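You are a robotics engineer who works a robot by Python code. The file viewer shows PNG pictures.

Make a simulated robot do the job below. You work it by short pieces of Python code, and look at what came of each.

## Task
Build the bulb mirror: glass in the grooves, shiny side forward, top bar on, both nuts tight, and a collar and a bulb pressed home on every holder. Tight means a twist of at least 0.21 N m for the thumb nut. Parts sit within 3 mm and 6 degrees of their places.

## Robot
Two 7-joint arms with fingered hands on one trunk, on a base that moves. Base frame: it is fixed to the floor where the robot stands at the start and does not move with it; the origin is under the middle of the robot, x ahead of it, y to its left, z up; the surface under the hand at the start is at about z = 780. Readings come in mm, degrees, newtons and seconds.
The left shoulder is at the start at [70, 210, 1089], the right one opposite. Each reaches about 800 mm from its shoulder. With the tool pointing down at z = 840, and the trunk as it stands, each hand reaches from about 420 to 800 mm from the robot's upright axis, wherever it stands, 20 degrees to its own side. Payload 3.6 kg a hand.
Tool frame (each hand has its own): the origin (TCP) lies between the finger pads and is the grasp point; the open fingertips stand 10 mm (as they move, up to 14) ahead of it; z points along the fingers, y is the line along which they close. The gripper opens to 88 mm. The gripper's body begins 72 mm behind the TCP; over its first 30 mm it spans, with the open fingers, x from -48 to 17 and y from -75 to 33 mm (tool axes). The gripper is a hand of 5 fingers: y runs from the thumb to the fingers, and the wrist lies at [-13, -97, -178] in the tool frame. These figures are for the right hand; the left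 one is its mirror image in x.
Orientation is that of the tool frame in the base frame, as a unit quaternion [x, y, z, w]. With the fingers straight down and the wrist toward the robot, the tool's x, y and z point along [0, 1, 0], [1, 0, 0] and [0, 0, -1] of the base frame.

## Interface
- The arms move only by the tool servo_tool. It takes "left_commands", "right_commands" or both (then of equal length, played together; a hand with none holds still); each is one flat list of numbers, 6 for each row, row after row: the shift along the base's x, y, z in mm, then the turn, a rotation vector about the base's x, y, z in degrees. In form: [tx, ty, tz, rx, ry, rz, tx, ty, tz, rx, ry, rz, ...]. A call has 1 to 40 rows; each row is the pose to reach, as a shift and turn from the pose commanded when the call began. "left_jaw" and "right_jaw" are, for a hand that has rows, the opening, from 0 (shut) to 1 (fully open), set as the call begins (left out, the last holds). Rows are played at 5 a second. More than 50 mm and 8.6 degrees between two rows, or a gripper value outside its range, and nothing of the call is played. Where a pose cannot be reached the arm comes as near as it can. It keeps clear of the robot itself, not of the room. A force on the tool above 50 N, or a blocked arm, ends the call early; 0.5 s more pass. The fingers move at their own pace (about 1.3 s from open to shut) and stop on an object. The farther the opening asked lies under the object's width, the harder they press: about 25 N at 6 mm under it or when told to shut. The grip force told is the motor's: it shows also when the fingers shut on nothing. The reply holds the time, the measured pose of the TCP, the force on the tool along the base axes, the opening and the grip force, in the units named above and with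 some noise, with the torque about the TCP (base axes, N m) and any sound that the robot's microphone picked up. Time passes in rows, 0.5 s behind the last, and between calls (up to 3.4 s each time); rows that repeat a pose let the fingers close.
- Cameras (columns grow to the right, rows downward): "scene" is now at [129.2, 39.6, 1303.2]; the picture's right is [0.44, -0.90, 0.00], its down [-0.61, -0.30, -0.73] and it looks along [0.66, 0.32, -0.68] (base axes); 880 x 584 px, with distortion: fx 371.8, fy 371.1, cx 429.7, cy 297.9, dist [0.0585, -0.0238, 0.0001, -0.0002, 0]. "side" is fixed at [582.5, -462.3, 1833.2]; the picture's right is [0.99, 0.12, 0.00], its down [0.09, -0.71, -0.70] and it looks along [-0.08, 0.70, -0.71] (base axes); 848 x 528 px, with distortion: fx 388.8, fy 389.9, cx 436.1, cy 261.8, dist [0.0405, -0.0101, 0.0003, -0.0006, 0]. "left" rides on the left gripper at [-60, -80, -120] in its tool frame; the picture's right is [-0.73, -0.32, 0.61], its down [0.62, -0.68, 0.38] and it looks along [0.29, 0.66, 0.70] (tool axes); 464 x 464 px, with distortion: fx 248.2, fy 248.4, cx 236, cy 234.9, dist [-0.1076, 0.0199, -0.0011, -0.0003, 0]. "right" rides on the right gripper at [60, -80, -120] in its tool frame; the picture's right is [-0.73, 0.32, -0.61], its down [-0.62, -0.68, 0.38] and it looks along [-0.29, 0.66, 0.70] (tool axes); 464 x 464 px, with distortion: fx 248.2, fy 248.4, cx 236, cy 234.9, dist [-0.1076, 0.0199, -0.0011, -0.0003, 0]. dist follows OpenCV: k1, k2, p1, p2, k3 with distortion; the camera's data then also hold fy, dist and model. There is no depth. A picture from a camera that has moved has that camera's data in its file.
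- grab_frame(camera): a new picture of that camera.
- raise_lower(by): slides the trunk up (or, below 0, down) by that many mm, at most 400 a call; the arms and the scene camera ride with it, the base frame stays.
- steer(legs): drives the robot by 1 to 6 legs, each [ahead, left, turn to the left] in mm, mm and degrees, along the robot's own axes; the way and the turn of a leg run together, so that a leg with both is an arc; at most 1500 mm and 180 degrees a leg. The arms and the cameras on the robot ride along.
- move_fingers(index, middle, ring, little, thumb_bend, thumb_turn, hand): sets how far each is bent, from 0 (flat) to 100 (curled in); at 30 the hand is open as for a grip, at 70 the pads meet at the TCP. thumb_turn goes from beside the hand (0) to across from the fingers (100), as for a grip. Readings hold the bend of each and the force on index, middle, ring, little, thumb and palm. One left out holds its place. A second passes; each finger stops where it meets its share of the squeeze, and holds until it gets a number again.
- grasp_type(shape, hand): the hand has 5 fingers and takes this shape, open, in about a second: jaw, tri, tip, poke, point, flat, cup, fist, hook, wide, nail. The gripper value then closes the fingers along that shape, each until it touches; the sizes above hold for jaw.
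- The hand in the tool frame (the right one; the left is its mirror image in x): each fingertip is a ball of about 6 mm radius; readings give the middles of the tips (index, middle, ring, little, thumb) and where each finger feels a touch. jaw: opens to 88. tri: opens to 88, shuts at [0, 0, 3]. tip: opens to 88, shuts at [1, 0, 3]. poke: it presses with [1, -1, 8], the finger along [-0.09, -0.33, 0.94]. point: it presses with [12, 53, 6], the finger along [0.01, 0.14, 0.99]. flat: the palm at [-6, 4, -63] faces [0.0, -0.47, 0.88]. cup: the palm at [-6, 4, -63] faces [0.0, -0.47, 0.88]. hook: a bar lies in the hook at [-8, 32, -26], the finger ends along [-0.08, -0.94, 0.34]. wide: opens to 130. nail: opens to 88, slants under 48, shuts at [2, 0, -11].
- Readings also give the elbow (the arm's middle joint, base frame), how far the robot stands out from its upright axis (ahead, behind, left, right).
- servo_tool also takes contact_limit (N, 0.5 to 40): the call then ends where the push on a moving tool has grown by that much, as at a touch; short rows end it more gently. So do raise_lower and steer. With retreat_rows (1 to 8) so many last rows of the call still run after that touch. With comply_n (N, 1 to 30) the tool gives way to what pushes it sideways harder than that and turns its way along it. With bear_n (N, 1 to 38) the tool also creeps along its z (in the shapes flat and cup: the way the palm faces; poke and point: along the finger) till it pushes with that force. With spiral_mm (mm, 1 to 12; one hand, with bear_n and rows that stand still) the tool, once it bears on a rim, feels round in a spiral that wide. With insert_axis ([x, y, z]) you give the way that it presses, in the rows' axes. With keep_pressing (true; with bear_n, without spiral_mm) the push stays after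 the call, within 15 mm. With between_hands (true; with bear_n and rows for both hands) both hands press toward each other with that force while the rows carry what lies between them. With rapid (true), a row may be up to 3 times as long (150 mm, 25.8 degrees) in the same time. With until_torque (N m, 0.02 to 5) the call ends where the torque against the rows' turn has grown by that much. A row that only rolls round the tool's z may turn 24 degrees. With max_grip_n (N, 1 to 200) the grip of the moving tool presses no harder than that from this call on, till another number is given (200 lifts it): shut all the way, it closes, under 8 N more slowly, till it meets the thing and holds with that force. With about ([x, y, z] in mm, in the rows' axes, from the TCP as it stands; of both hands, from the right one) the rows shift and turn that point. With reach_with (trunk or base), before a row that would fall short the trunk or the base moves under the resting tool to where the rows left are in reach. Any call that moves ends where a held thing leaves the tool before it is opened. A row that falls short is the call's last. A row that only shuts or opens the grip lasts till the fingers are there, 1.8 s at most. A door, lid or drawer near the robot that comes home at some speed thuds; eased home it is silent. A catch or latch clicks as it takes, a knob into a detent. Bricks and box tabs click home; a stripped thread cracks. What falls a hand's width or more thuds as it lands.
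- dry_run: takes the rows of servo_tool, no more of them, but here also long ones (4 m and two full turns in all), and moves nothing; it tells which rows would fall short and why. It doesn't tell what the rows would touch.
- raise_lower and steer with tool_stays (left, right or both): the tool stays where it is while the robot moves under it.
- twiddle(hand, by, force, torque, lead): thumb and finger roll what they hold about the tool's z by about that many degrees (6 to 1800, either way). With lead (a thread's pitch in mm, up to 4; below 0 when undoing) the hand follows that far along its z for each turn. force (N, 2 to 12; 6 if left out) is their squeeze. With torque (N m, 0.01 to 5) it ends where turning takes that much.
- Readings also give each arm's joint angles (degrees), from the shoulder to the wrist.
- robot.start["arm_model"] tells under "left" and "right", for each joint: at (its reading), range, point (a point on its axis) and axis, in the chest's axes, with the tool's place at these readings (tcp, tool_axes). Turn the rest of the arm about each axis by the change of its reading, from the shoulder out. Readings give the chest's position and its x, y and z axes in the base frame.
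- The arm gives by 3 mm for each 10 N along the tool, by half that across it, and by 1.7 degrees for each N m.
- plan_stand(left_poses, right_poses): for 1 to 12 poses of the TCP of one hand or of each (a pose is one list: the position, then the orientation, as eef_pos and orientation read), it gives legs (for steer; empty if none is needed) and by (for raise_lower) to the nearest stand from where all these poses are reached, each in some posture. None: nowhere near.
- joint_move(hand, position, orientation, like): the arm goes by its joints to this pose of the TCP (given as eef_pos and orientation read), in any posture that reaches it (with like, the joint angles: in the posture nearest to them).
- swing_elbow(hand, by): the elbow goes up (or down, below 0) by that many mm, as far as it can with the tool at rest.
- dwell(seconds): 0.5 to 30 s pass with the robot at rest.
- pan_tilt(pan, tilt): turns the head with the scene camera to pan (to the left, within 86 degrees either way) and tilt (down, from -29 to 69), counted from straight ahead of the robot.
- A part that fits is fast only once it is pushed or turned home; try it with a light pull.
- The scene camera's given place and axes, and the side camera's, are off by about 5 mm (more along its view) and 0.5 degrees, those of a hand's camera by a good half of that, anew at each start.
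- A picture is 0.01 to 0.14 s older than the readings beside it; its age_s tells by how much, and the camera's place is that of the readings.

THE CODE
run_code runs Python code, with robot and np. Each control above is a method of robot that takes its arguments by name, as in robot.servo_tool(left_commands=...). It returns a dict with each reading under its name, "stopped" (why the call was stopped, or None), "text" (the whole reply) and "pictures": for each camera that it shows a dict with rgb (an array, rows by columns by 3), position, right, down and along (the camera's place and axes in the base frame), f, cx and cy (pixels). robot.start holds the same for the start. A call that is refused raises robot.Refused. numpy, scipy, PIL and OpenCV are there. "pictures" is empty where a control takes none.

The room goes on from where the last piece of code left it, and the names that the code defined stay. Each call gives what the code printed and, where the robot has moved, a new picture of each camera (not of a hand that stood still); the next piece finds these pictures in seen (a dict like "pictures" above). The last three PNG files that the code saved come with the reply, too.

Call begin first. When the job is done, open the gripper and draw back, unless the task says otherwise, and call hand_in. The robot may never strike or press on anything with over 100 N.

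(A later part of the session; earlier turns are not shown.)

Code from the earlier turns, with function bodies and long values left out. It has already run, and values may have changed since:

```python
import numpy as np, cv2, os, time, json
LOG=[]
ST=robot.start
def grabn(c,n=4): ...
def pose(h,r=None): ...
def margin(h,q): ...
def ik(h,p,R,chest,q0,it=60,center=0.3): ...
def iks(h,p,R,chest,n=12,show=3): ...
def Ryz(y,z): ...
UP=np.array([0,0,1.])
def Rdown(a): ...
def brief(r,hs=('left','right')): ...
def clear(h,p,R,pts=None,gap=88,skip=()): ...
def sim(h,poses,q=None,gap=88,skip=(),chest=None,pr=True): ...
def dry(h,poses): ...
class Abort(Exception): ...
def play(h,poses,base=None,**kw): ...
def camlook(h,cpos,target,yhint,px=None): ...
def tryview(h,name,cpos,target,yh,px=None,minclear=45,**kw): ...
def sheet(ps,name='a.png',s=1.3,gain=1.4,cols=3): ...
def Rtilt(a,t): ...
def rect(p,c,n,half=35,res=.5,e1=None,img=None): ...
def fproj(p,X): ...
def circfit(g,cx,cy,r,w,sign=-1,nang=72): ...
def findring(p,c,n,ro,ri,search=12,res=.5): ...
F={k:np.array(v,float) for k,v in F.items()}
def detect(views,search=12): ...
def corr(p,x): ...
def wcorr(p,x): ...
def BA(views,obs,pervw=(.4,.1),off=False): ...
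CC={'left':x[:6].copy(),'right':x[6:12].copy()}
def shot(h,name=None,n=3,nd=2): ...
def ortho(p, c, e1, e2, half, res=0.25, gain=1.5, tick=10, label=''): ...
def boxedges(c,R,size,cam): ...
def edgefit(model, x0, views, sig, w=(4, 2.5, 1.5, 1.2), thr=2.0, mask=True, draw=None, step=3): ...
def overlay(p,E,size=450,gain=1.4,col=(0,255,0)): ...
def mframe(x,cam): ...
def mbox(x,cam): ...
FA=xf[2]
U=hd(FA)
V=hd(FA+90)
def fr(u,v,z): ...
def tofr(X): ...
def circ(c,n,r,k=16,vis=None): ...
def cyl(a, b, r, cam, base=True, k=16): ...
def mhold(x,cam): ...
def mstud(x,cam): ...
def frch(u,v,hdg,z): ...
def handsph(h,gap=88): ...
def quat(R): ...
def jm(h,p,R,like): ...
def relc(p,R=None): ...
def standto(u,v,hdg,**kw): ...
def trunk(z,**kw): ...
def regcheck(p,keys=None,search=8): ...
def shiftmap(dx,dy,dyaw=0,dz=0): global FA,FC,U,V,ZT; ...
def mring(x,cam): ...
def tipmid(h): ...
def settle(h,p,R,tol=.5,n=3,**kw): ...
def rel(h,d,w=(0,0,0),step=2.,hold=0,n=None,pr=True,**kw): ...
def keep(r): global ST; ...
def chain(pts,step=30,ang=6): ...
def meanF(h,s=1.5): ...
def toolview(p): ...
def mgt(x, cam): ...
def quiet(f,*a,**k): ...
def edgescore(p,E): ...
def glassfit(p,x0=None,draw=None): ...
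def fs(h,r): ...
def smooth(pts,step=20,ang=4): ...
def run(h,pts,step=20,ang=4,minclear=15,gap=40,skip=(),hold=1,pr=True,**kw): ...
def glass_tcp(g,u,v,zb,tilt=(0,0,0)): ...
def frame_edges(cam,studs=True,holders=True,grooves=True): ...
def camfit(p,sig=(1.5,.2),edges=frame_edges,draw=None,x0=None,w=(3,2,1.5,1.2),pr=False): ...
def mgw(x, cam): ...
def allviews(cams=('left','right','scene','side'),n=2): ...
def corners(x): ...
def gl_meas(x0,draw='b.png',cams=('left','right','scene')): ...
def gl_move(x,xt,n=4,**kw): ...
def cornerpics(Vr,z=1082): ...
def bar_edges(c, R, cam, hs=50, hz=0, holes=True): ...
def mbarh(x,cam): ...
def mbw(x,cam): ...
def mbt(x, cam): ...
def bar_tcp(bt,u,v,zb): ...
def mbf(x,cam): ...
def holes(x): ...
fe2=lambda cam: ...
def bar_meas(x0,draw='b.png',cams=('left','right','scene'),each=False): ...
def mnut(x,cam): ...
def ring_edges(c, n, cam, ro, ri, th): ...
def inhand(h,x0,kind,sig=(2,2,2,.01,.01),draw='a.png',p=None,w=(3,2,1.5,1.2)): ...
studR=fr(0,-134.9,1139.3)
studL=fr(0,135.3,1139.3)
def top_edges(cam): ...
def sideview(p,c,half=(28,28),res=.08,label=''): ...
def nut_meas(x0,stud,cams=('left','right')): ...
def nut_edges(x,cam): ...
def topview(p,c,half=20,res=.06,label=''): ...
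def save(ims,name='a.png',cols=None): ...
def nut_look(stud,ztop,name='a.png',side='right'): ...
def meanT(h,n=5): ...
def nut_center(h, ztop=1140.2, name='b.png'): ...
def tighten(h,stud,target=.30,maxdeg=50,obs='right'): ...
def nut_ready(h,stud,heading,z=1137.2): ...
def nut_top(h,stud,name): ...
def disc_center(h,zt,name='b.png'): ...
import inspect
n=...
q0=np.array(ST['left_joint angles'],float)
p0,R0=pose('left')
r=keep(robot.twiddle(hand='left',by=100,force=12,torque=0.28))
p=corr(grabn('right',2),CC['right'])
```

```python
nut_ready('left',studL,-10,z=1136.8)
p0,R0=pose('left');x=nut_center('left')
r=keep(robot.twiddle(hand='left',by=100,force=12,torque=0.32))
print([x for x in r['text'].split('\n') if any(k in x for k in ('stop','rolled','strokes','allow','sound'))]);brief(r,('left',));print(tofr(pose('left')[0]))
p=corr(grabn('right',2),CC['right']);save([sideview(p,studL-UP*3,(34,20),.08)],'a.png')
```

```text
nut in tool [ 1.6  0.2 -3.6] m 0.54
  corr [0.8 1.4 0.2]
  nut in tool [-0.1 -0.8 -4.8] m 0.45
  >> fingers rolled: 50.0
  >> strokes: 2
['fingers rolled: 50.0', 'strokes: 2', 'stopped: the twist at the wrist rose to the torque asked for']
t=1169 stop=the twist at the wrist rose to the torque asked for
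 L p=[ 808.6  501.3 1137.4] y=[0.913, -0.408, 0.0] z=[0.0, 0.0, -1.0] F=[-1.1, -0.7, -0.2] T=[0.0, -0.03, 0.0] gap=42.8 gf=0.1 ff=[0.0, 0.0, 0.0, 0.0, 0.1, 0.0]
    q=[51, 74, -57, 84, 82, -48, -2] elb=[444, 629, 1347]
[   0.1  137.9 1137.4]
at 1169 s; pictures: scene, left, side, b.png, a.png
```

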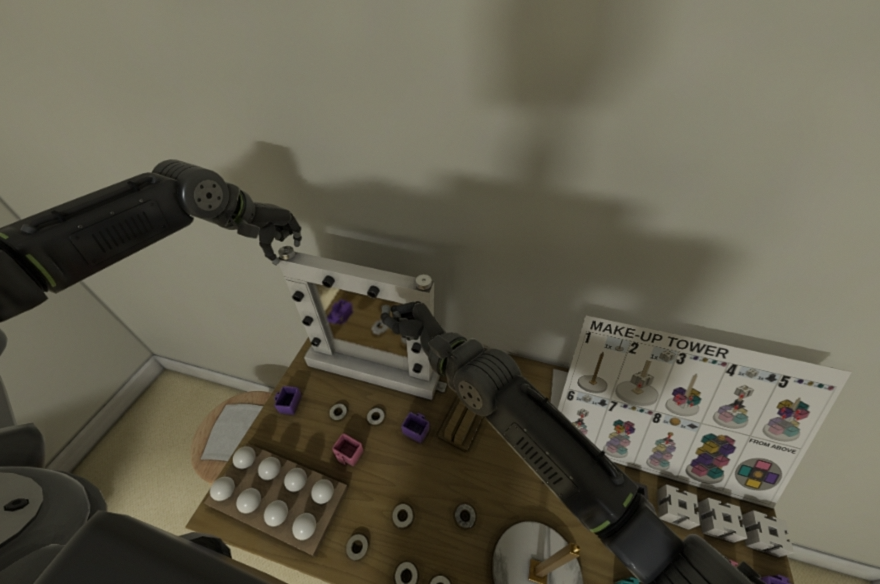

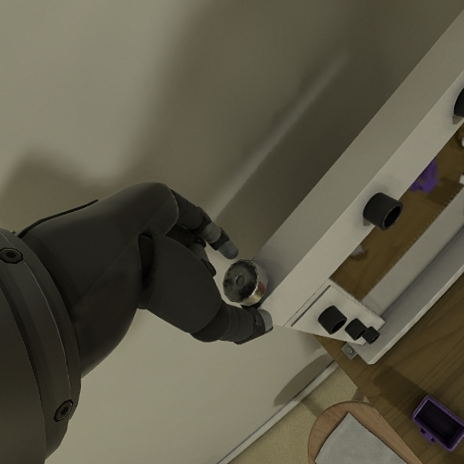

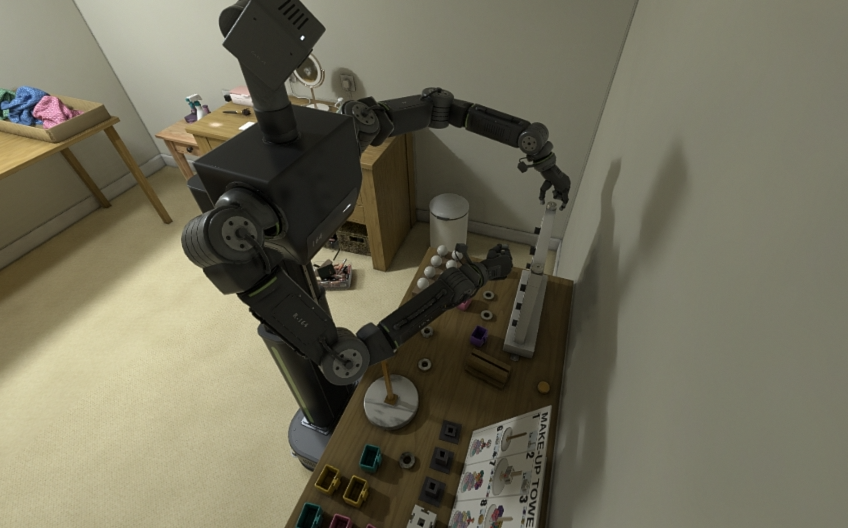

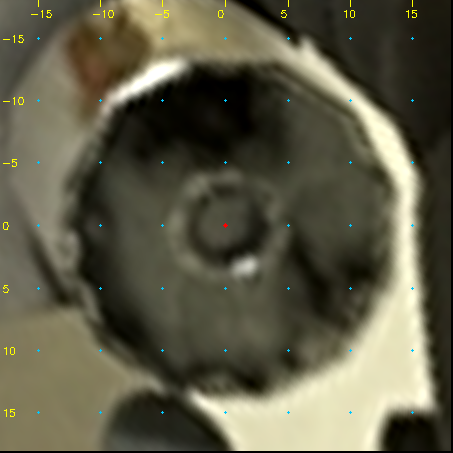

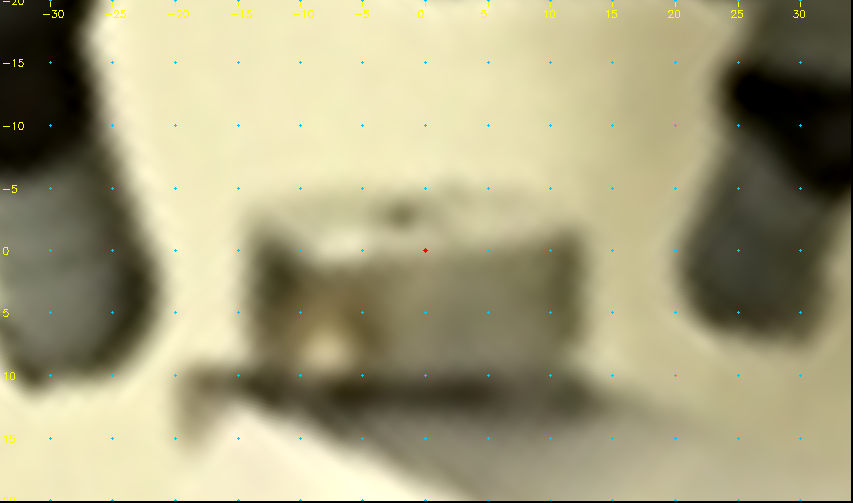

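```python
import time
rel('left',[0,0,45],step=8,hold=1,contact_limit=4,pr=False)
p0,R0=pose('right')
run('right',[(fr(-100,-250,1180),R0),(fr(-40,-440,1200),R0)],minclear=8)
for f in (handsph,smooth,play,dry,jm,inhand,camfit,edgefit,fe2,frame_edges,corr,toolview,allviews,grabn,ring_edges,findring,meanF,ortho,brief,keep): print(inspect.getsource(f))
```

```text
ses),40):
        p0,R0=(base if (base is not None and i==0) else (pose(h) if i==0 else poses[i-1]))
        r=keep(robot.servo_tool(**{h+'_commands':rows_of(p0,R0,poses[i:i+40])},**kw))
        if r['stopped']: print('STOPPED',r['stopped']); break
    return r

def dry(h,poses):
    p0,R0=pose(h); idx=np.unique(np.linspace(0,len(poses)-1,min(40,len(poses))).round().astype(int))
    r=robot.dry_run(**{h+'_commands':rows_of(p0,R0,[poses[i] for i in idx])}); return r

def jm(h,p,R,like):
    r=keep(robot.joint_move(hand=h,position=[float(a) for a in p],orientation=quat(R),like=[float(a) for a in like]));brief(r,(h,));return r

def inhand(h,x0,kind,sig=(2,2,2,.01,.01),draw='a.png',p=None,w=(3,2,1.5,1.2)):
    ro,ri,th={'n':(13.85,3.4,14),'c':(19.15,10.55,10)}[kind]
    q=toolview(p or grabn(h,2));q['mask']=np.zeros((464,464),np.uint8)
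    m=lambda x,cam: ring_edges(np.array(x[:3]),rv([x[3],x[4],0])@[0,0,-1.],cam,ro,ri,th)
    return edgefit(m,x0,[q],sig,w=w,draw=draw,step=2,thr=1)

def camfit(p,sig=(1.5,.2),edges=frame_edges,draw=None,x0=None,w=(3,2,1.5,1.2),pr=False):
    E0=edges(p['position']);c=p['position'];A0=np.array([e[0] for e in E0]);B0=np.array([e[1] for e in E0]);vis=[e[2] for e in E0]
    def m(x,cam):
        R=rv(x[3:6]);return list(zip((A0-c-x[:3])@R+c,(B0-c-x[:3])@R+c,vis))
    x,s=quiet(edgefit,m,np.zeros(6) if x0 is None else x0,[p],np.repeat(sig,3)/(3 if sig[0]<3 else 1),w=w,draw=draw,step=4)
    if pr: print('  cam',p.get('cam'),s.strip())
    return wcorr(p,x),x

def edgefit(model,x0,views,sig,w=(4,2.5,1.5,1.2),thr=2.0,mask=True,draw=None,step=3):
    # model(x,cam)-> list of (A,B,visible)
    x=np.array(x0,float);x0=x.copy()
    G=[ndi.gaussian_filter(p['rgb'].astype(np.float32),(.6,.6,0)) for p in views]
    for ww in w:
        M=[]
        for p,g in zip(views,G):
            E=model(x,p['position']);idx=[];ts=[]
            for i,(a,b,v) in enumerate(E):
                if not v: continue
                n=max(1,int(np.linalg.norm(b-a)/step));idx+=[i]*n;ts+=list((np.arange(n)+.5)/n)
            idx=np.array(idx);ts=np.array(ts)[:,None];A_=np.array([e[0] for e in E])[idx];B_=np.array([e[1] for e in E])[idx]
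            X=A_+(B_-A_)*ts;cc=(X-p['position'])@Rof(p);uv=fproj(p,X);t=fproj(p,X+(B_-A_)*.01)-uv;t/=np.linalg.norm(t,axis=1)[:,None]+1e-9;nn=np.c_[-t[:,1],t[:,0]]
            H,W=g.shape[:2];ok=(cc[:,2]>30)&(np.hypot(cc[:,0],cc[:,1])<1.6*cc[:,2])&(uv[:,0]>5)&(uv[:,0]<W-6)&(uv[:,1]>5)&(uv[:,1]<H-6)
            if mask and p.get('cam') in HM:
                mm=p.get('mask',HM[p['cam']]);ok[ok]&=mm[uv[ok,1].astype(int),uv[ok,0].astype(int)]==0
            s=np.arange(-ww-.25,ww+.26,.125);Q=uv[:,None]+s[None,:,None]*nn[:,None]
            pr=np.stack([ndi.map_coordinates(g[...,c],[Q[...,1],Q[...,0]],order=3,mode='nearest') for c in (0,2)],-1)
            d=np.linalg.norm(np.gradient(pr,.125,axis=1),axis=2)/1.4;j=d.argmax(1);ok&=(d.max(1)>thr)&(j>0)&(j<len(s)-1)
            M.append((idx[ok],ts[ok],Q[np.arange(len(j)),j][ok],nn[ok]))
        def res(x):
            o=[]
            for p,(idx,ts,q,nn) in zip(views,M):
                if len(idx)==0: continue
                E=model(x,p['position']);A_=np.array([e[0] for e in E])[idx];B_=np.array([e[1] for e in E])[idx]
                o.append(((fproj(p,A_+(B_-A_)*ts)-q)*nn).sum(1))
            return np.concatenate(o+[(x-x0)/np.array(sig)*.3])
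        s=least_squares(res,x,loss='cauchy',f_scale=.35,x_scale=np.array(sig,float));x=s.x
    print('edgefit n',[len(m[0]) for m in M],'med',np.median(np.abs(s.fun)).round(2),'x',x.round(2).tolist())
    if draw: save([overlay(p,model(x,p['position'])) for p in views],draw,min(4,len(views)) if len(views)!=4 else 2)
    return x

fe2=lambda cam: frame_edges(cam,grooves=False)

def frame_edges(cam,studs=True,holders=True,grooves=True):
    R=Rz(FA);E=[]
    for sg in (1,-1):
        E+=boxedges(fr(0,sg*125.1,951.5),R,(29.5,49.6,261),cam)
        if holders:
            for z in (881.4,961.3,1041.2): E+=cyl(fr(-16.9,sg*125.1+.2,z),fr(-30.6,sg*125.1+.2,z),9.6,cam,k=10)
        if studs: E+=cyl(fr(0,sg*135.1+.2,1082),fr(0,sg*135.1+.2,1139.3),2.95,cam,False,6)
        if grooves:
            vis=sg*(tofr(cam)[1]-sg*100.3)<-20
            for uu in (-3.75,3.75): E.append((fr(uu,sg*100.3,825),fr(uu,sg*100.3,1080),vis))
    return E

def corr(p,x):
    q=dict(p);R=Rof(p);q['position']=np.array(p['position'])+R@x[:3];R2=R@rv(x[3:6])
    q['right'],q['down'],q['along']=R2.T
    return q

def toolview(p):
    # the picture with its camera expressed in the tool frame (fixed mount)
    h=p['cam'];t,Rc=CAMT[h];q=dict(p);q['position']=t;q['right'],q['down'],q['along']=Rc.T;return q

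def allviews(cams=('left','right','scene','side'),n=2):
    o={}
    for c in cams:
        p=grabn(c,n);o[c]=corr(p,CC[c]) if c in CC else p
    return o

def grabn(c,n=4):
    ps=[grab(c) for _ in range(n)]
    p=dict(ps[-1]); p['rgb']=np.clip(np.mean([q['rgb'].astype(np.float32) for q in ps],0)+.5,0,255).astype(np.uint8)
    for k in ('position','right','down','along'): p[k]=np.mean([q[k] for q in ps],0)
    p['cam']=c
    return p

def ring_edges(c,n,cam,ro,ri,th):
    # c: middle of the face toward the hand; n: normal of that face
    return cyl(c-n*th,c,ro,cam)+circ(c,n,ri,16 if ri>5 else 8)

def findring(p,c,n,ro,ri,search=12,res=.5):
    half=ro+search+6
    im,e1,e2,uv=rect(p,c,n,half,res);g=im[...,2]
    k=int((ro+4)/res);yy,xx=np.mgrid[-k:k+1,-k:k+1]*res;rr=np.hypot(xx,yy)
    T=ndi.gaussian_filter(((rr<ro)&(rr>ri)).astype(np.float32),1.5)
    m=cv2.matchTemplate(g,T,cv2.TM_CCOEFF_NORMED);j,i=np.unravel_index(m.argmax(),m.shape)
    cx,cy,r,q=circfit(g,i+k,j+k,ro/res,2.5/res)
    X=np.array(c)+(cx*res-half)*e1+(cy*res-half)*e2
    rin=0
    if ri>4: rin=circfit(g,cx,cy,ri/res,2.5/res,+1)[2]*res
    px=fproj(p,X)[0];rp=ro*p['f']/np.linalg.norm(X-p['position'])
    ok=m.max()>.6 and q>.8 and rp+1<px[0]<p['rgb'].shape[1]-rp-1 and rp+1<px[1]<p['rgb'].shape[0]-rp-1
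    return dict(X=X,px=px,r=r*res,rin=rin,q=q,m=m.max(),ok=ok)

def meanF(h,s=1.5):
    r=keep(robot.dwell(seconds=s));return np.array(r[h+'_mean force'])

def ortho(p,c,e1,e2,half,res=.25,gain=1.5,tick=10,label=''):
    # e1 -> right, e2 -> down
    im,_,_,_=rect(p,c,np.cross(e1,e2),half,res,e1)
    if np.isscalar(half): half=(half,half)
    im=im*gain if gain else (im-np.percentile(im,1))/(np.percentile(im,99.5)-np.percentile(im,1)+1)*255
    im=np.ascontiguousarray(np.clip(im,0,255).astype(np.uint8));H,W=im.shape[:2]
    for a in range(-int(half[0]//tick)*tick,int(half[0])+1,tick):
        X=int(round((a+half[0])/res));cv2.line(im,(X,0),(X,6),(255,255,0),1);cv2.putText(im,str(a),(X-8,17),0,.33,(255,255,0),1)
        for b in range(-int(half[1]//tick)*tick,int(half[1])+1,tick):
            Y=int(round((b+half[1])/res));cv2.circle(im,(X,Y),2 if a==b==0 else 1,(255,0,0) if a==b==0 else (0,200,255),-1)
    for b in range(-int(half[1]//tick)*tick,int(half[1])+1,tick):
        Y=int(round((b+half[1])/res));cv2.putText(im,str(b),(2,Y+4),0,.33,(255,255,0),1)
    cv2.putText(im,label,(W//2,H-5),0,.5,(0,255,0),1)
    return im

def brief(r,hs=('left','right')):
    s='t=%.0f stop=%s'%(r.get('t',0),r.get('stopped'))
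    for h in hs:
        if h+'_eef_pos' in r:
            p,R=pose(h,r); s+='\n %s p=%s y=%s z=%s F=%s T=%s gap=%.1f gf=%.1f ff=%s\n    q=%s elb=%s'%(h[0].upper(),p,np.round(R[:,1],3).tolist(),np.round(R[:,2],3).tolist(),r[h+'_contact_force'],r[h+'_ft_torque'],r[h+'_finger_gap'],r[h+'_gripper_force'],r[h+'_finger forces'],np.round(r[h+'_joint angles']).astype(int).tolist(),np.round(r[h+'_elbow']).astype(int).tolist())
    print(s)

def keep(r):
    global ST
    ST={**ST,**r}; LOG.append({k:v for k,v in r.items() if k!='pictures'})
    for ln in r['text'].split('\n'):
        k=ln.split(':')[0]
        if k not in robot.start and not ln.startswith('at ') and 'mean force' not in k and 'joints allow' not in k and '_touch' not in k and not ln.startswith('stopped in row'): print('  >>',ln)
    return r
at 1176 s; pictures: scene, right, left, side
```

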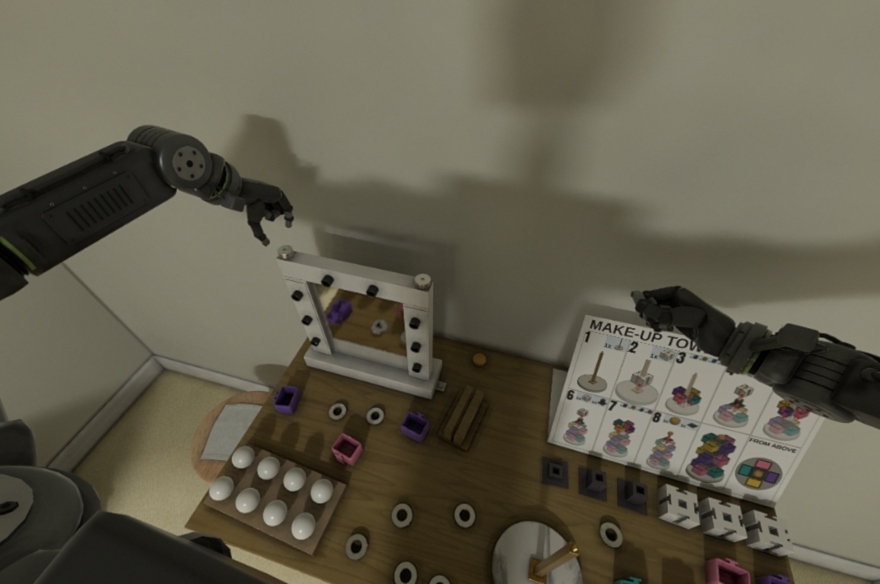

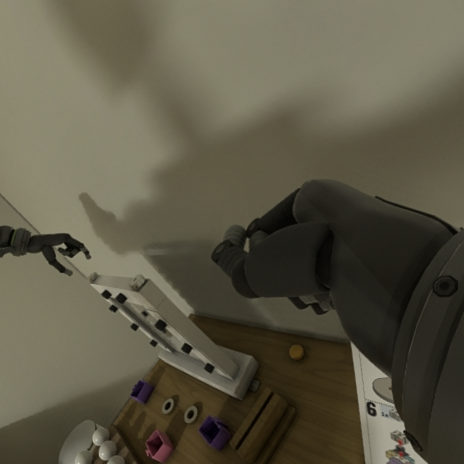

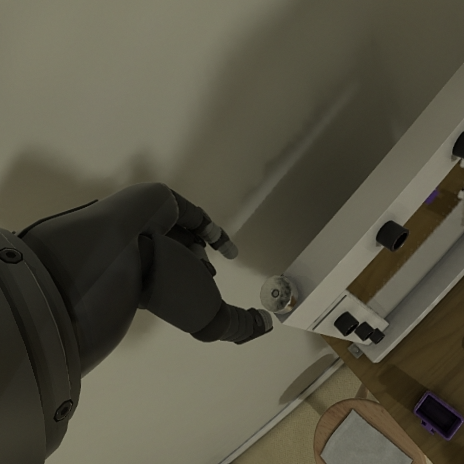

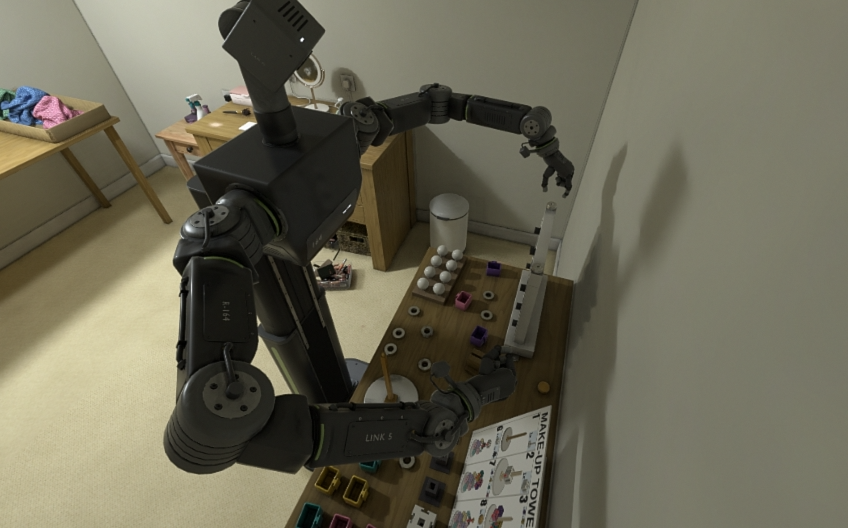

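```python
run('left',[(studR*[1,1,0]+UP*1180,Rdown(FA-10))],minclear=8)
nut_ready('left',studR,-10,z=1136.6)
x=nut_center('left');print(tofr(pose('left')[0]),ST['left_joint angles'])
```

```text
  sim err 0 margin 15 [('nuts', 32), ('studR', 38), ('studL', 41)] q [ 79.  53. -84. 108.  54. -65.  54.] elb [ 537.  544. 1366.]
  err 2.2
t=1181 stop=None
 L p=[ 753.6  233.6 1178.2] y=[0.928, -0.372, 0.004] z=[0.007, 0.007, -1.0] F=[0.0, 0.0, -0.3] T=[0.01, 0.01, 0.0] gap=42.8 gf=0.0 ff=[0.0, 0.1, 0.1, 0.0, 0.0, 0.0]
    q=[65, 51, -66, 108, 49, -73, 48] elb=[527, 538, 1323]
  nut in tool [ 1.4  1.6 -1.1] m 0.68
  corr [ 2.   0.7 -2.5]
  nut in tool [ 0.6 -0.2 -4.6] m 0.49
[   0.9 -135.4 1135.6] [60.2, 50.5, -67.7, 106.1, 45.0, -67.5, 48.9]
at 1186 s; pictures: scene, left, side, b.png
```

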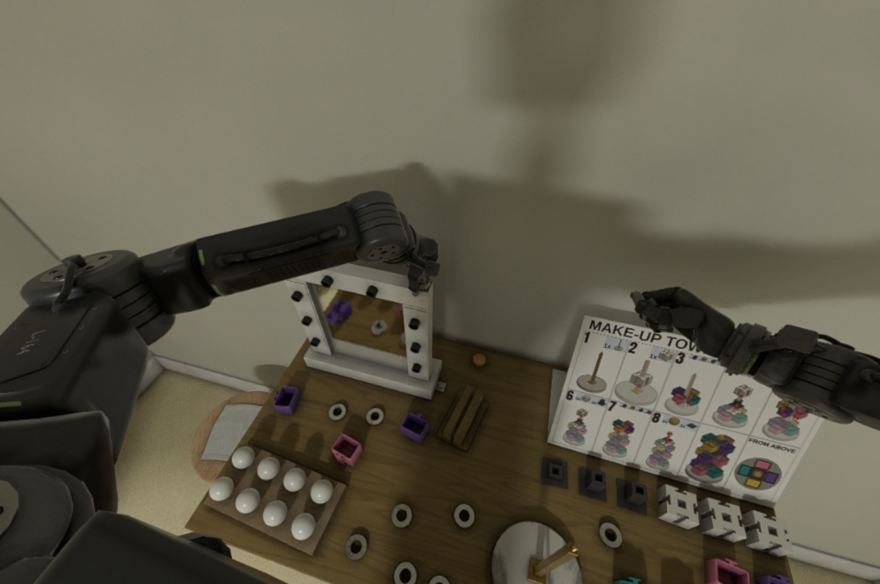

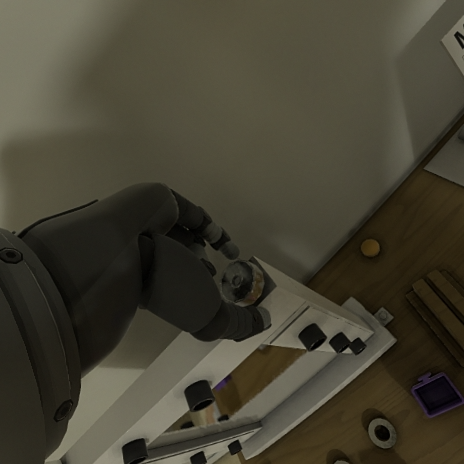

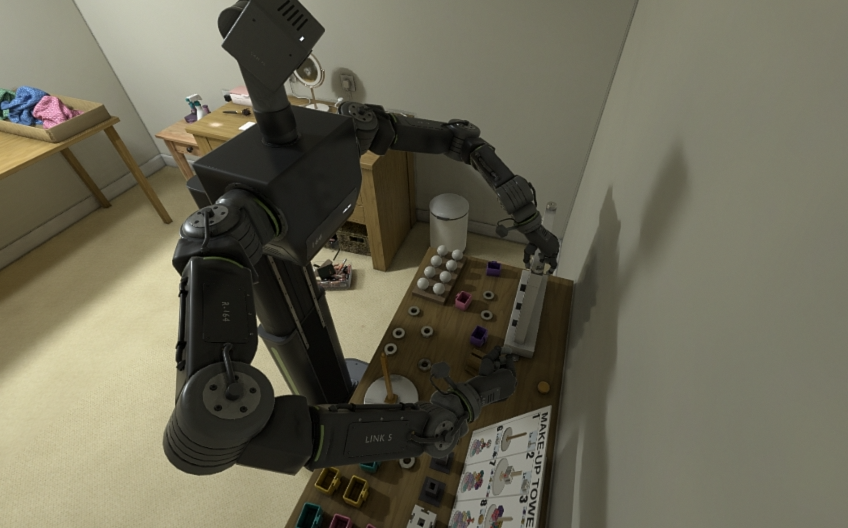

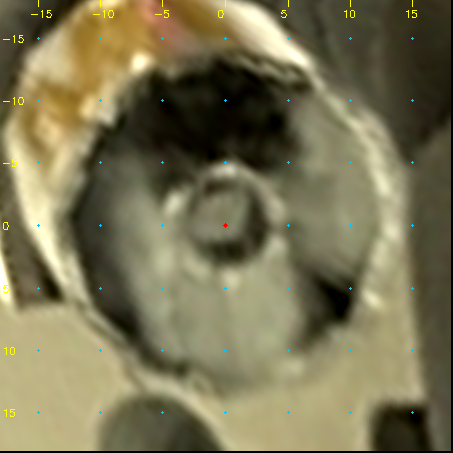

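```python
rel('left',[0,0,0.8],n=1,hold=2,pr=False)
r=keep(robot.twiddle(hand='left',by=100,force=12,torque=0.30))
print([x for x in r['text'].split('\n') if any(k in x for k in ('stop','rolled','strokes','allow','sound'))]);brief(r,('left',));print(tofr(pose('left')[0]))
x=nut_center('left')
```

```text
>> fingers rolled: 83.0
  >> strokes: 4
['fingers rolled: 83.0', 'strokes: 4', 'stopped: the twist at the wrist rose to the torque asked for']
t=1222 stop=the twist at the wrist rose to the torque asked for
 L p=[ 753.2  235.5 1136.1] y=[0.999, -0.034, 0.003] z=[0.003, -0.0, -1.0] F=[-0.4, -0.4, -0.4] T=[0.03, -0.02, 0.01] gap=43.9 gf=0.1 ff=[0.1, 0.1, 0.0, 0.0, 0.0, 0.0]
    q=[70, 48, -80, 107, 40, -78, 75] elb=[539, 526, 1329]
[   0.4 -133.6 1136.1]
  nut in tool [ 0.   0.7 -4.1] m 0.72
at 1222 s; pictures: scene, left, side, b.png
```

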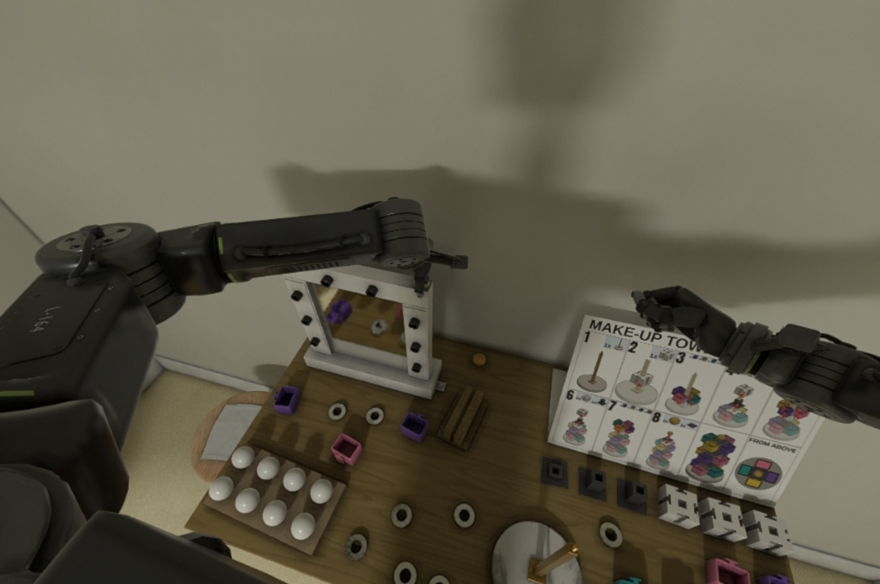

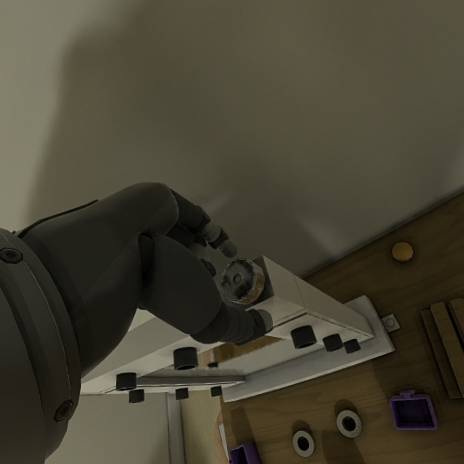

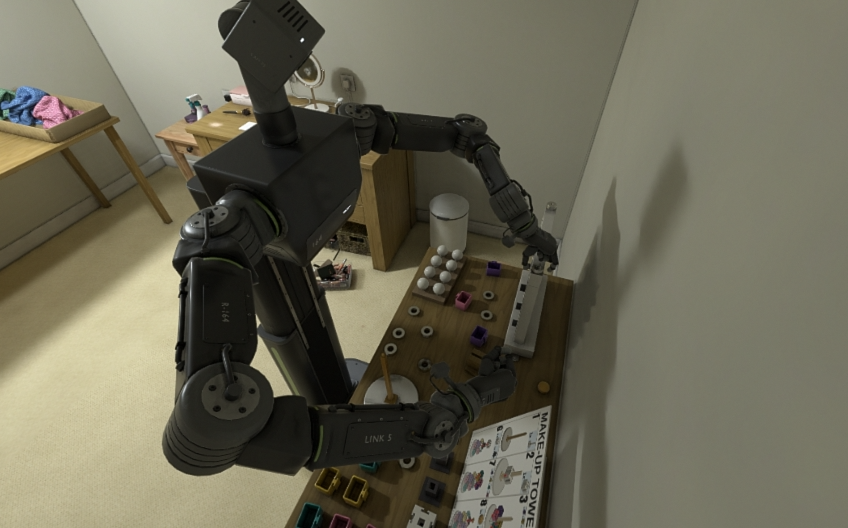

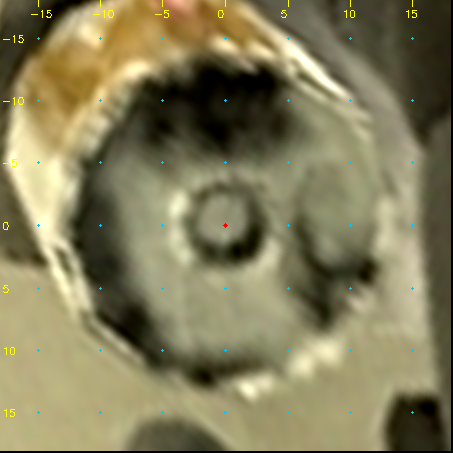

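```python
rel('left',[0,0,50],step=8,hold=1,contact_limit=4,pr=False)
HOLD={'L1':(125.3,881.4),'L2':(125.3,961.3),'L3':(125.3,1041.2),'TL':(45.2,1104.4),'TR':(-44.8,1104.4),'R3':(-124.9,1041.2),'R2':(-124.9,961.3),'R1':(-124.9,881.4)}
def Rins(phi): a=np.radians(phi);return Ryz(-UP*np.cos(a)+V*np.sin(a),U)
def quiet_iks(h,p,R,ch,n=6): return iks(h,p,R,ch,n=n,show=0)
t0=time.time()
for st in [(-680,-60,0,1300),(-571,-200,0,1400)]:
  ch=frch(*st);print(st)
  for nm in ('L1','TL','R1'):
    v,z=HOLD[nm]
    for phi in (0,-30,-60,-90,-120):
        o=quiet_iks('left',fr(-30,v,z),Rins(phi),ch,5)
        print(' ',nm,phi,[(int(m),int(min(clear('left',fr(-30,v,z),Rins(phi),pts,40,('postL','postR','hold','glass','bar','nuts','studL','studR')).values())),q.round().astype(int).tolist()) for m,q,pts in o[:2]])
print(time.time()-t0)
```

```text
(-680, -60, 0, 1300)
  L1 0 [(40, 21, [41, 29, -71, 72, -4, -40, -103]), (6, 21, [18, -17, 18, 72, -5, -34, 160])]
  L1 -30 [(58, 22, [47, 36, -84, 71, -14, -17, -58]), (55, 22, [34, 32, -60, 71, 10, -17, -100])]
  L1 -60 [(54, 32, [50, 36, -93, 61, -108, -20, 64]), (45, 32, [23, 22, -30, 61, -67, 19, -22])]
  L1 -90 [(23, 8, [24, 8, -1, 43, 121, -48, 148])]
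  L1 -120 []
  TL 0 [(15, 172, [93, 30, -112, 99, -149, 61, 95]), (0, 159, [27, -13, -10, 99, 164, 75, 8])]
  TL -30 [(35, 172, [76, 40, -91, 102, 25, -45, -76])]
  TL -60 [(43, 172, [49, 41, -60, 100, 25, -29, -77]), (43, 172, [81, 44, -103, 100, -7, -24, -20])]
  TL -90 [(48, 172, [36, 36, -47, 96, 22, -7, -63]), (41, 147, [22, 18, -19, 96, -117, 26, 55])]
  TL -120 [(52, 165, [44, 39, -66, 89, -99, -29, 89]), (50, 151, [26, 27, -37, 89, 30, 12, -58])]
  R1 0 [(9, 21, [49, -13, -84, 32, -7, -45, -91]), (5, 21, [61, -16, -121, 32, -159, 44, 105])]
  R1 -30 [(19, 22, [42, -3, -68, 47, -17, -29, -76])]
  R1 -60 [(24, 27, [43, 1, -76, 45, -69, -15, 6]), (17, 27, [32, -6, -43, 45, -61, -2, -35])]
  R1 -90 [(14, -7, [46, -9, -97, 18, -110, -41, 92]), (14, -7, [43, -9, -80, 18, 52, 38, -86])]
  R1 -120 []
(-571, -200, 0, 1400)
  L1 0 [(60, 21, [11, 37, -44, 69, -28, -18, -99]), (54, 21, [29, 45, -79, 69, -38, -27, -63])]
  L1 -30 [(50, 22, [4, 28, -16, 62, -74, 19, -48]), (29, 22, [5, 7, 22, 62, 70, -41, 130])]
  L1 -60 [(37, 32, [12, 27, -19, 41, -36, 44, -61]), (30, 32, [11, 19, 5, 41, -64, 51, -54])]
  L1 -90 []
  L1 -120 []
  TL 0 [(22, 172, [34, 58, -64, 118, 4, -58, -106]), (8, 172, [0, -10, 11, 118, 3, -65, 164])]
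  TL -30 [(28, 172, [49, 67, -83, 116, -1, -31, -68])]
  TL -60 [(35, 172, [16, 64, -46, 109, -11, -5, -46]), (35, 172, [28, 67, -61, 109, -52, -9, -1])]
  TL -90 [(44, 172, [-5, 32, -4, 100, -60, 29, 2]), (3, 172, [-4, 14, 12, 100, 97, -46, -169])]
  TL -120 [(38, 165, [-4, 17, 5, 90, -43, 42, 0]), (27, 165, [32, 59, -77, 90, -116, -54, 109])]
  R1 0 [(31, 21, [30, 15, -81, 65, -27, -49, -81])]
  R1 -30 [(44, 22, [26, 21, -75, 68, -43, -28, -48]), (25, 22, [17, 18, -58, 68, 139, 21, 115])]
  R1 -60 [(36, 27, [12, 14, -42, 59, 7, 13, -102]), (29, 27, [7, 6, -25, 59, -45, 16, -65])]
  R1 -90 [(33, -7, [20, 10, -54, 35, 19, 47, -80]), (26, -7, [31, 14, -94, 35, -117, -54, 88])]
  R1 -120 []
13.722384214401245
at 1224 s; pictures: scene, left, side
```

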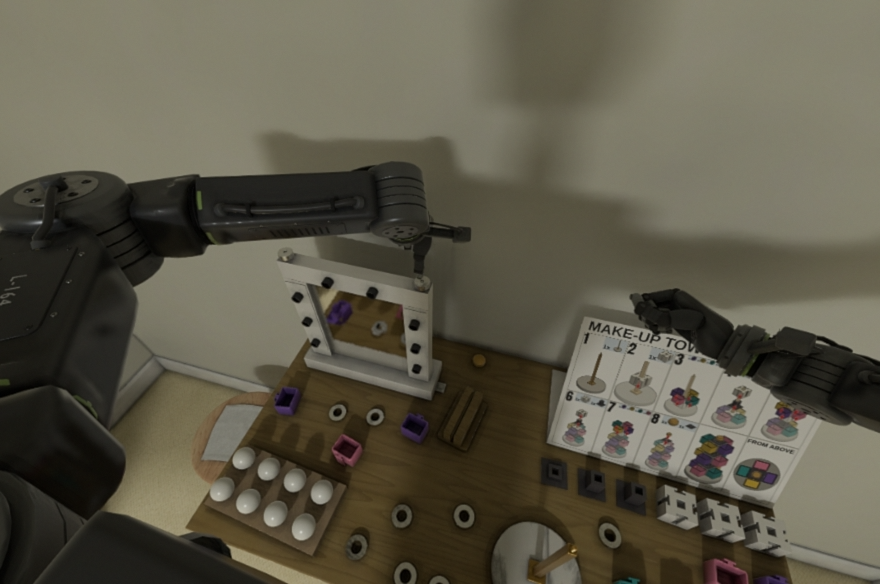

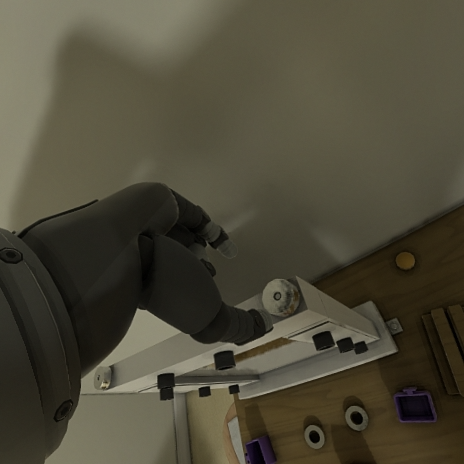

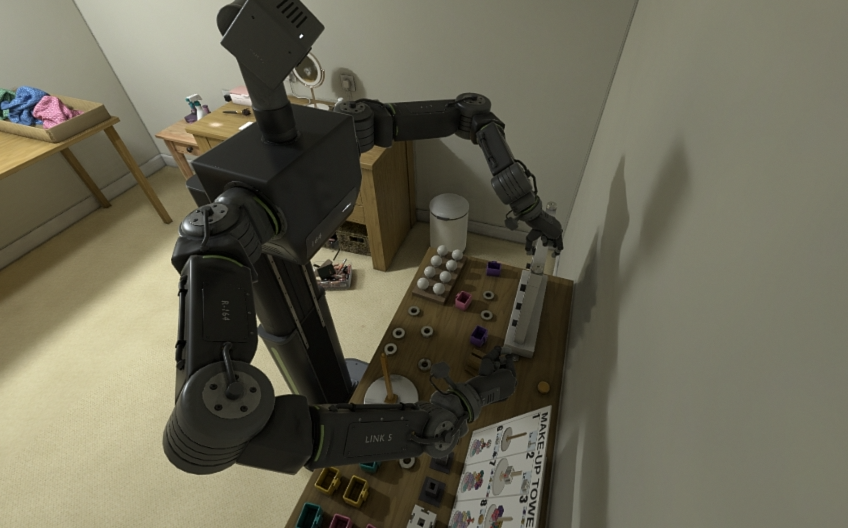

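```python
print({k:tofr(v).round(1).tolist() for k,v in F.items() if k[0]=='c'})
SK=('hold',)
def trial(h,st,c,nm,hg,phi,pr=True):
    ch=frch(*st);P=F[c]*[1,1,0];v,z=HOLD[nm]
    o=iks(h,P+UP*790,Rdown(FA+hg),ch,n=1,show=0)
    q,e,pts=ik(h,P+UP*790,Rdown(FA+hg),ch,[50,50,-70,90,60,-60,20])
    m0=margin(h,q).min();c0=min(clear(h,P+UP*790,Rdown(FA+hg),pts,50,('table',)).items(),key=lambda kv:kv[1])
    pts_=[(P+UP*860,Rdown(FA+hg)),(P+UP*930,Rdown(FA+hg)),(fr(-110,v,max(z,930)),Rins(phi)),(fr(-70,v,z),Rins(phi))]
    ps=chain(pts_,40,10)
    mn={};mm=99;me=0;q0=q.copy()
    for p,R in ps:
        q,e,pts=ik(h,p,R,ch,q,it=16,center=.1);me=max(me,e);mm=min(mm,margin(h,q).min())
        for k,x in clear(h,p,R,pts,40).items(): mn[k]=min(mn.get(k,1e9),x)
    s=min(mn.items(),key=lambda kv:kv[1])
    print(st,c,nm,hg,phi,'pick m%.0f %s %.0f'%(m0,*c0),q0.round().astype(int).tolist(),'path e%.0f m%.0f %s %.0f'%(me,mm,*s),q.round().astype(int).tolist())
for st in [(-571,-300,-3,1400),(-571,-220,0,1330)]:
    for c,nm in (('c6','L2'),('c7','L1'),('c1','L3'),('c2','TL'),('c3','TR'),('c4','R3'),('c5','R2')):
        trial('left',st,c,nm,-50,-45)
```

```text
{'c1': [-355.0, -115.2, 791.0], 'c2': [-285.5, -177.8, 790.9], 'c3': [-369.0, -214.4, 791.0], 'c4': [-370.4, -276.1, 791.1], 'c5': [-251.6, -292.5, 791.1], 'c6': [-132.3, 33.1, 791.0], 'c7': [-118.4, -56.0, 791.0], 'c8': [-202.5, -556.2, 791.9]}
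(-571, -300, -3, 1400) c6 L2 -50 -45 pick m40 fbase 41 [12, 37, -29, 47, 99, -41, -90] path e0 m42 hold 32 [8, 66, -54, 72, 27, 29, -95]
(-571, -300, -3, 1400) c7 L1 -50 -45 pick m53 boxes 20 [17, 37, -48, 57, 95, -28, -70] path e0 m40 boxes 26 [6, 42, -27, 43, -18, 41, -76]
(-571, -300, -3, 1400) c1 L3 -50 -45 pick m49 tray 23 [-10, 51, -61, 95, -20, -12, 47] path e0 m13 hold 32 [12, 81, -59, 89, -137, -24, 77]
(-571, -300, -3, 1400) c2 TL -50 -45 pick m53 tray 66 [5, 43, -69, 91, 0, -19, 32] path e0 m11 bar 46 [19, 87, -62, 112, -87, -13, 30]
(-571, -300, -3, 1400) c3 TR -50 -45 pick m47 tray 97 [-5, 41, -71, 97, -23, -26, 49] path e0 m4 bar 46 [27, 78, -68, 121, -32, -21, -29]
(-571, -300, -3, 1400) c4 R3 -50 -45 pick m49 disc 48 [-2, 32, -74, 94, -22, -32, 47] path e0 m12 hold 32 [28, 61, -75, 114, -33, -31, -35]
(-571, -300, -3, 1400) c5 R2 -50 -45 pick m49 disc 39 [13, 26, -73, 83, 2, -29, 31] path e0 m24 hold 32 [27, 52, -81, 98, -56, -29, -15]
(-571, -220, 0, 1330) c6 L2 -50 -45 pick m57 fbase 41 [26, 51, -66, 79, 87, -24, -45] path e0 m28 hold 32 [-11, 58, -18, 98, -64, 10, -17]
(-571, -220, 0, 1330) c7 L1 -50 -45 pick m56 boxes 20 [31, 42, -72, 81, 61, -25, -17] path e0 m28 boxes 26 [-9, 37, -7, 81, -69, 26, -33]
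(-571, -220, 0, 1330) c1 L3 -50 -45 pick m30 tray 23 [1, 50, -73, 114, -10, -33, 40] path e20 m0 hold 32 [24, 84, -62, 111, -83, -8, 24]
(-571, -220, 0, 1330) c2 TL -50 -45 pick m38 tray 66 [12, 38, -74, 106, 3, -39, 31] path e6 m0 bar 46 [47, 82, -76, 127, -2, -19, -52]
(-571, -220, 0, 1330) c3 TR -50 -45 pick m34 tray 97 [0, 34, -75, 110, -13, -45, 37] path e34 m0 bar 46 [43, 67, -71, 132, 3, -38, -60]
(-571, -220, 0, 1330) c4 R3 -50 -45 pick m31 disc 48 [0, 23, -75, 104, -14, -50, 34] path e13 m0 hold 32 [23, 45, -58, 123, -5, -45, -74]
(-571, -220, 0, 1330) c5 R2 -50 -45 pick m35 disc 39 [19, 18, -78, 92, 4, -46, 32] path e0 m7 hold 32 [47, 45, -97, 110, -30, -44, -33]
at 1224 s; pictures: none, as the robot has not moved
```

```python
for st in [(-670,-250,0,1330),(-700,-180,0,1300),(-740,-200,0,1250)]:
    for c,nm in (('c6','L2'),('c7','L1'),('c1','L3'),('c2','TL'),('c3','TR'),('c4','R3'),('c5','R1')):
        trial('left',st,c,nm,-45,-45)
```

```text
(-670, -250, 0, 1330) c6 L2 -45 -45 pick m43 fbase 41 [33, 35, -50, 49, 92, -38, -64] path e0 m36 hold 32 [42, 62, -78, 74, 21, 15, -81]
(-670, -250, 0, 1330) c7 L1 -45 -45 pick m50 boxes 18 [37, 29, -61, 53, 83, -31, -45] path e0 m38 boxes 26 [29, 47, -57, 53, -5, 25, -70]
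(-670, -250, 0, 1330) c1 L3 -45 -45 pick m38 tray 25 [12, 50, -70, 106, 10, -30, 31] path e0 m11 hold 32 [45, 71, -72, 88, -19, 9, -38]
(-670, -250, 0, 1330) c2 TL -45 -45 pick m46 tray 68 [22, 37, -72, 95, 19, -35, 25] path e0 m16 bar 46 [70, 71, -94, 105, 26, -9, -74]
(-670, -250, 0, 1330) c3 TR -45 -45 pick m39 tray 99 [12, 35, -73, 104, 1, -42, 36] path e0 m9 bar 46 [67, 62, -90, 111, 12, -24, -60]
(-670, -250, 0, 1330) c4 R3 -45 -45 pick m34 disc 49 [13, 25, -75, 99, -2, -47, 37] path e0 m6 hold 32 [63, 47, -95, 104, -7, -32, -44]
(-670, -250, 0, 1330) c5 R1 -45 -45 pick m40 disc 42 [29, 17, -76, 80, 17, -40, 29] path e0 m19 boxes 20 [42, 33, -88, 74, -50, -21, -12]
(-700, -180, 0, 1300) c6 L2 -45 -45 pick m46 fbase 41 [40, 32, -61, 55, 84, -35, -45] path e0 m35 hold 32 [46, 58, -76, 82, 6, 2, -66]
(-700, -180, 0, 1300) c7 L1 -45 -45 pick m46 boxes 18 [44, 23, -67, 52, 74, -33, -30] path e0 m34 boxes 26 [32, 45, -59, 64, -17, 12, -57]
(-700, -180, 0, 1300) c1 L3 -45 -45 pick m37 tray 25 [20, 41, -73, 107, 12, -41, 32] path e0 m12 hold 32 [69, 65, -96, 93, 13, -3, -61]
(-700, -180, 0, 1300) c2 TL -45 -45 pick m38 tray 68 [30, 27, -76, 92, 20, -43, 28] path e0 m17 bar 46 [80, 61, -100, 105, 22, -19, -64]
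(-700, -180, 0, 1300) c3 TR -45 -45 pick m30 tray 99 [21, 25, -77, 101, 4, -51, 37] path e0 m5 bar 46 [85, 49, -105, 107, 11, -31, -47]
(-700, -180, 0, 1300) c4 R3 -45 -45 pick m27 disc 49 [22, 14, -79, 94, 2, -54, 40] path e0 m2 hold 32 [80, 33, -111, 98, -3, -38, -31]
(-700, -180, 0, 1300) c5 R1 -45 -45 pick m29 disc 42 [38, 6, -80, 70, 21, -43, 31] path e0 m17 boxes 20 [54, 23, -100, 70, -34, -27, -17]
(-740, -200, 0, 1250) c6 L2 -45 -45 pick m39 fbase 41 [47, 32, -59, 50, 87, -42, -48] path e0 m28 hold 32 [75, 56, -109, 76, 48, 9, -90]
(-740, -200, 0, 1250) c7 L1 -45 -45 pick m42 boxes 18 [50, 23, -64, 48, 79, -39, -35] path e0 m29 boxes 26 [54, 49, -88, 61, 22, 14, -76]
(-740, -200, 0, 1250) c1 L3 -45 -45 pick m33 tray 25 [29, 46, -74, 111, 24, -44, 29] path e0 m12 hold 32 [100, 58, -130, 86, 60, 7, -92]
(-740, -200, 0, 1250) c2 TL -45 -45 pick m36 tray 68 [39, 31, -77, 95, 31, -45, 26] path e0 m19 bar 46 [92, 59, -106, 97, 52, -15, -88]
(-740, -200, 0, 1250) c3 TR -45 -45 pick m27 tray 96 [33, 30, -81, 108, 15, -54, 39] path e0 m9 bar 46 [95, 48, -109, 100, 27, -24, -57]
(-740, -200, 0, 1250) c4 R3 -45 -45 pick m24 disc 49 [36, 19, -85, 101, 13, -57, 44] path e0 m6 hold 32 [90, 33, -115, 94, 7, -30, -33]
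(-740, -200, 0, 1250) c5 R1 -45 -45 pick m33 disc 42 [46, 10, -81, 75, 31, -45, 29] path e0 m18 boxes 20 [61, 26, -100, 71, -23, -22, -24]
at 1224 s; pictures: none, as the robot has not moved
```

```python
def route(P,hg,v,z,phi,zl=905,uo=-75):
    Rd=Rdown(FA+hg);Ri=Rins(phi);a=tofr(P)
    S=fr(-150,np.clip(v,-60,100),950 if z>930 else 930)
    return [(P*[1,1,0]+UP*(zl-50),Rd),(P*[1,1,0]+UP*zl,Rd),(S,Ri),(fr(uo-25,v,z),Ri),(fr(uo,v,z),Ri)]
def trial(h,st,c,nm,hg,phi,zp=790):
    ch=frch(*st);P=F[c]*[1,1,0];v,z=HOLD[nm]
    q,e,pts=ik(h,P+UP*zp,Rdown(FA+hg),ch,[50,50,-70,90,60,-60,20])
    m0=margin(h,q).min();c0=min(clear(h,P+UP*zp,Rdown(FA+hg),pts,50,('table',)).items(),key=lambda kv:kv[1])
    ps=chain(route(P,hg,v,z,phi),40,10)
    mn={};mm=99;me=0;q0=q.copy();jj=0
    for p,R in ps:
        q,e,pts=ik(h,p,R,ch,q,it=16,center=.1);me=max(me,e)
        if margin(h,q).min()<mm: mm=margin(h,q).min();jj=margin(h,q).argmin()+1
        for k,x in clear(h,p,R,pts,40).items(): mn[k]=min(mn.get(k,1e9),x)
    s=min(mn.items(),key=lambda kv:kv[1])
    print(c,nm,hg,phi,'pick m%.0f %s %.0f'%(m0,*c0),'path e%.0f m%.0f(j%d) %s %.0f'%(me,mm,jj,*s),q.round().astype(int).tolist())
for st in [(-640,-260,0,1350),(-680,-200,0,1350)]:
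    print(st)
    for c,nm in (('c6','L2'),('c7','R3'),('c1','L3'),('c2','TL'),('c3','TR'),('c4','L1'),('c5','R1'),('c5','R2')):
        trial('left',st,c,nm,-45,-50)
```

```text
(-640, -260, 0, 1350)
c6 L2 -45 -50 pick m45 fbase 41 path e0 m41(j6) hold 37 [19, 60, -48, 74, -6, 21, -61]
c7 R3 -45 -50 pick m53 boxes 18 path e0 m31(j4) hold 37 [42, 50, -76, 108, -11, -29, -50]
c1 L3 -45 -50 pick m40 tray 25 path e0 m15(j4) hold 37 [51, 75, -88, 89, -145, -16, 95]
c2 TL -45 -50 pick m49 tray 68 path e0 m23(j4) bar 51 [59, 76, -88, 108, -26, -5, -22]
c3 TR -45 -50 pick m41 tray 99 path e0 m16(j4) bar 51 [59, 67, -87, 115, -5, -21, -44]
c4 L1 -45 -50 pick m37 disc 49 path e0 m17(j6) boxes 28 [40, 50, -93, 51, -137, -37, 86]
c5 R1 -45 -50 pick m42 disc 42 path e0 m23(j6) boxes 22 [32, 35, -79, 75, -70, -19, 2]
c5 R2 -45 -50 pick m42 disc 42 path e0 m22(j6) hold 37 [42, 45, -85, 94, -39, -25, -22]
(-680, -200, 0, 1350)
c6 L2 -45 -50 pick m41 fbase 41 path e0 m40(j6) hold 37 [27, 53, -54, 74, -16, 13, -53]
c7 R3 -45 -50 pick m40 boxes 18 path e0 m40(j4) hold 37 [50, 38, -82, 98, -9, -32, -48]
c1 L3 -45 -50 pick m45 tray 25 path e0 m21(j4) hold 37 [16, 54, -29, 89, -83, 19, 11]
c2 TL -45 -50 pick m46 tray 68 path e0 m28(j6) bar 51 [69, 65, -97, 105, -10, -12, -35]
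c3 TR -45 -50 pick m39 tray 99 path e0 m18(j6) bar 51 [65, 54, -92, 108, -1, -26, -44]
c4 L1 -45 -50 pick m36 disc 49 path e0 m15(j6) boxes 28 [45, 43, -97, 50, -129, -31, 81]
c5 R1 -45 -50 pick m29 disc 42 path e0 m24(j6) boxes 22 [39, 23, -85, 63, -64, -20, 1]
c5 R2 -45 -50 pick m29 disc 42 path e0 m23(j6) hold 37 [49, 33, -91, 84, -33, -27, -23]
at 1224 s; pictures: none, as the robot has not moved
```

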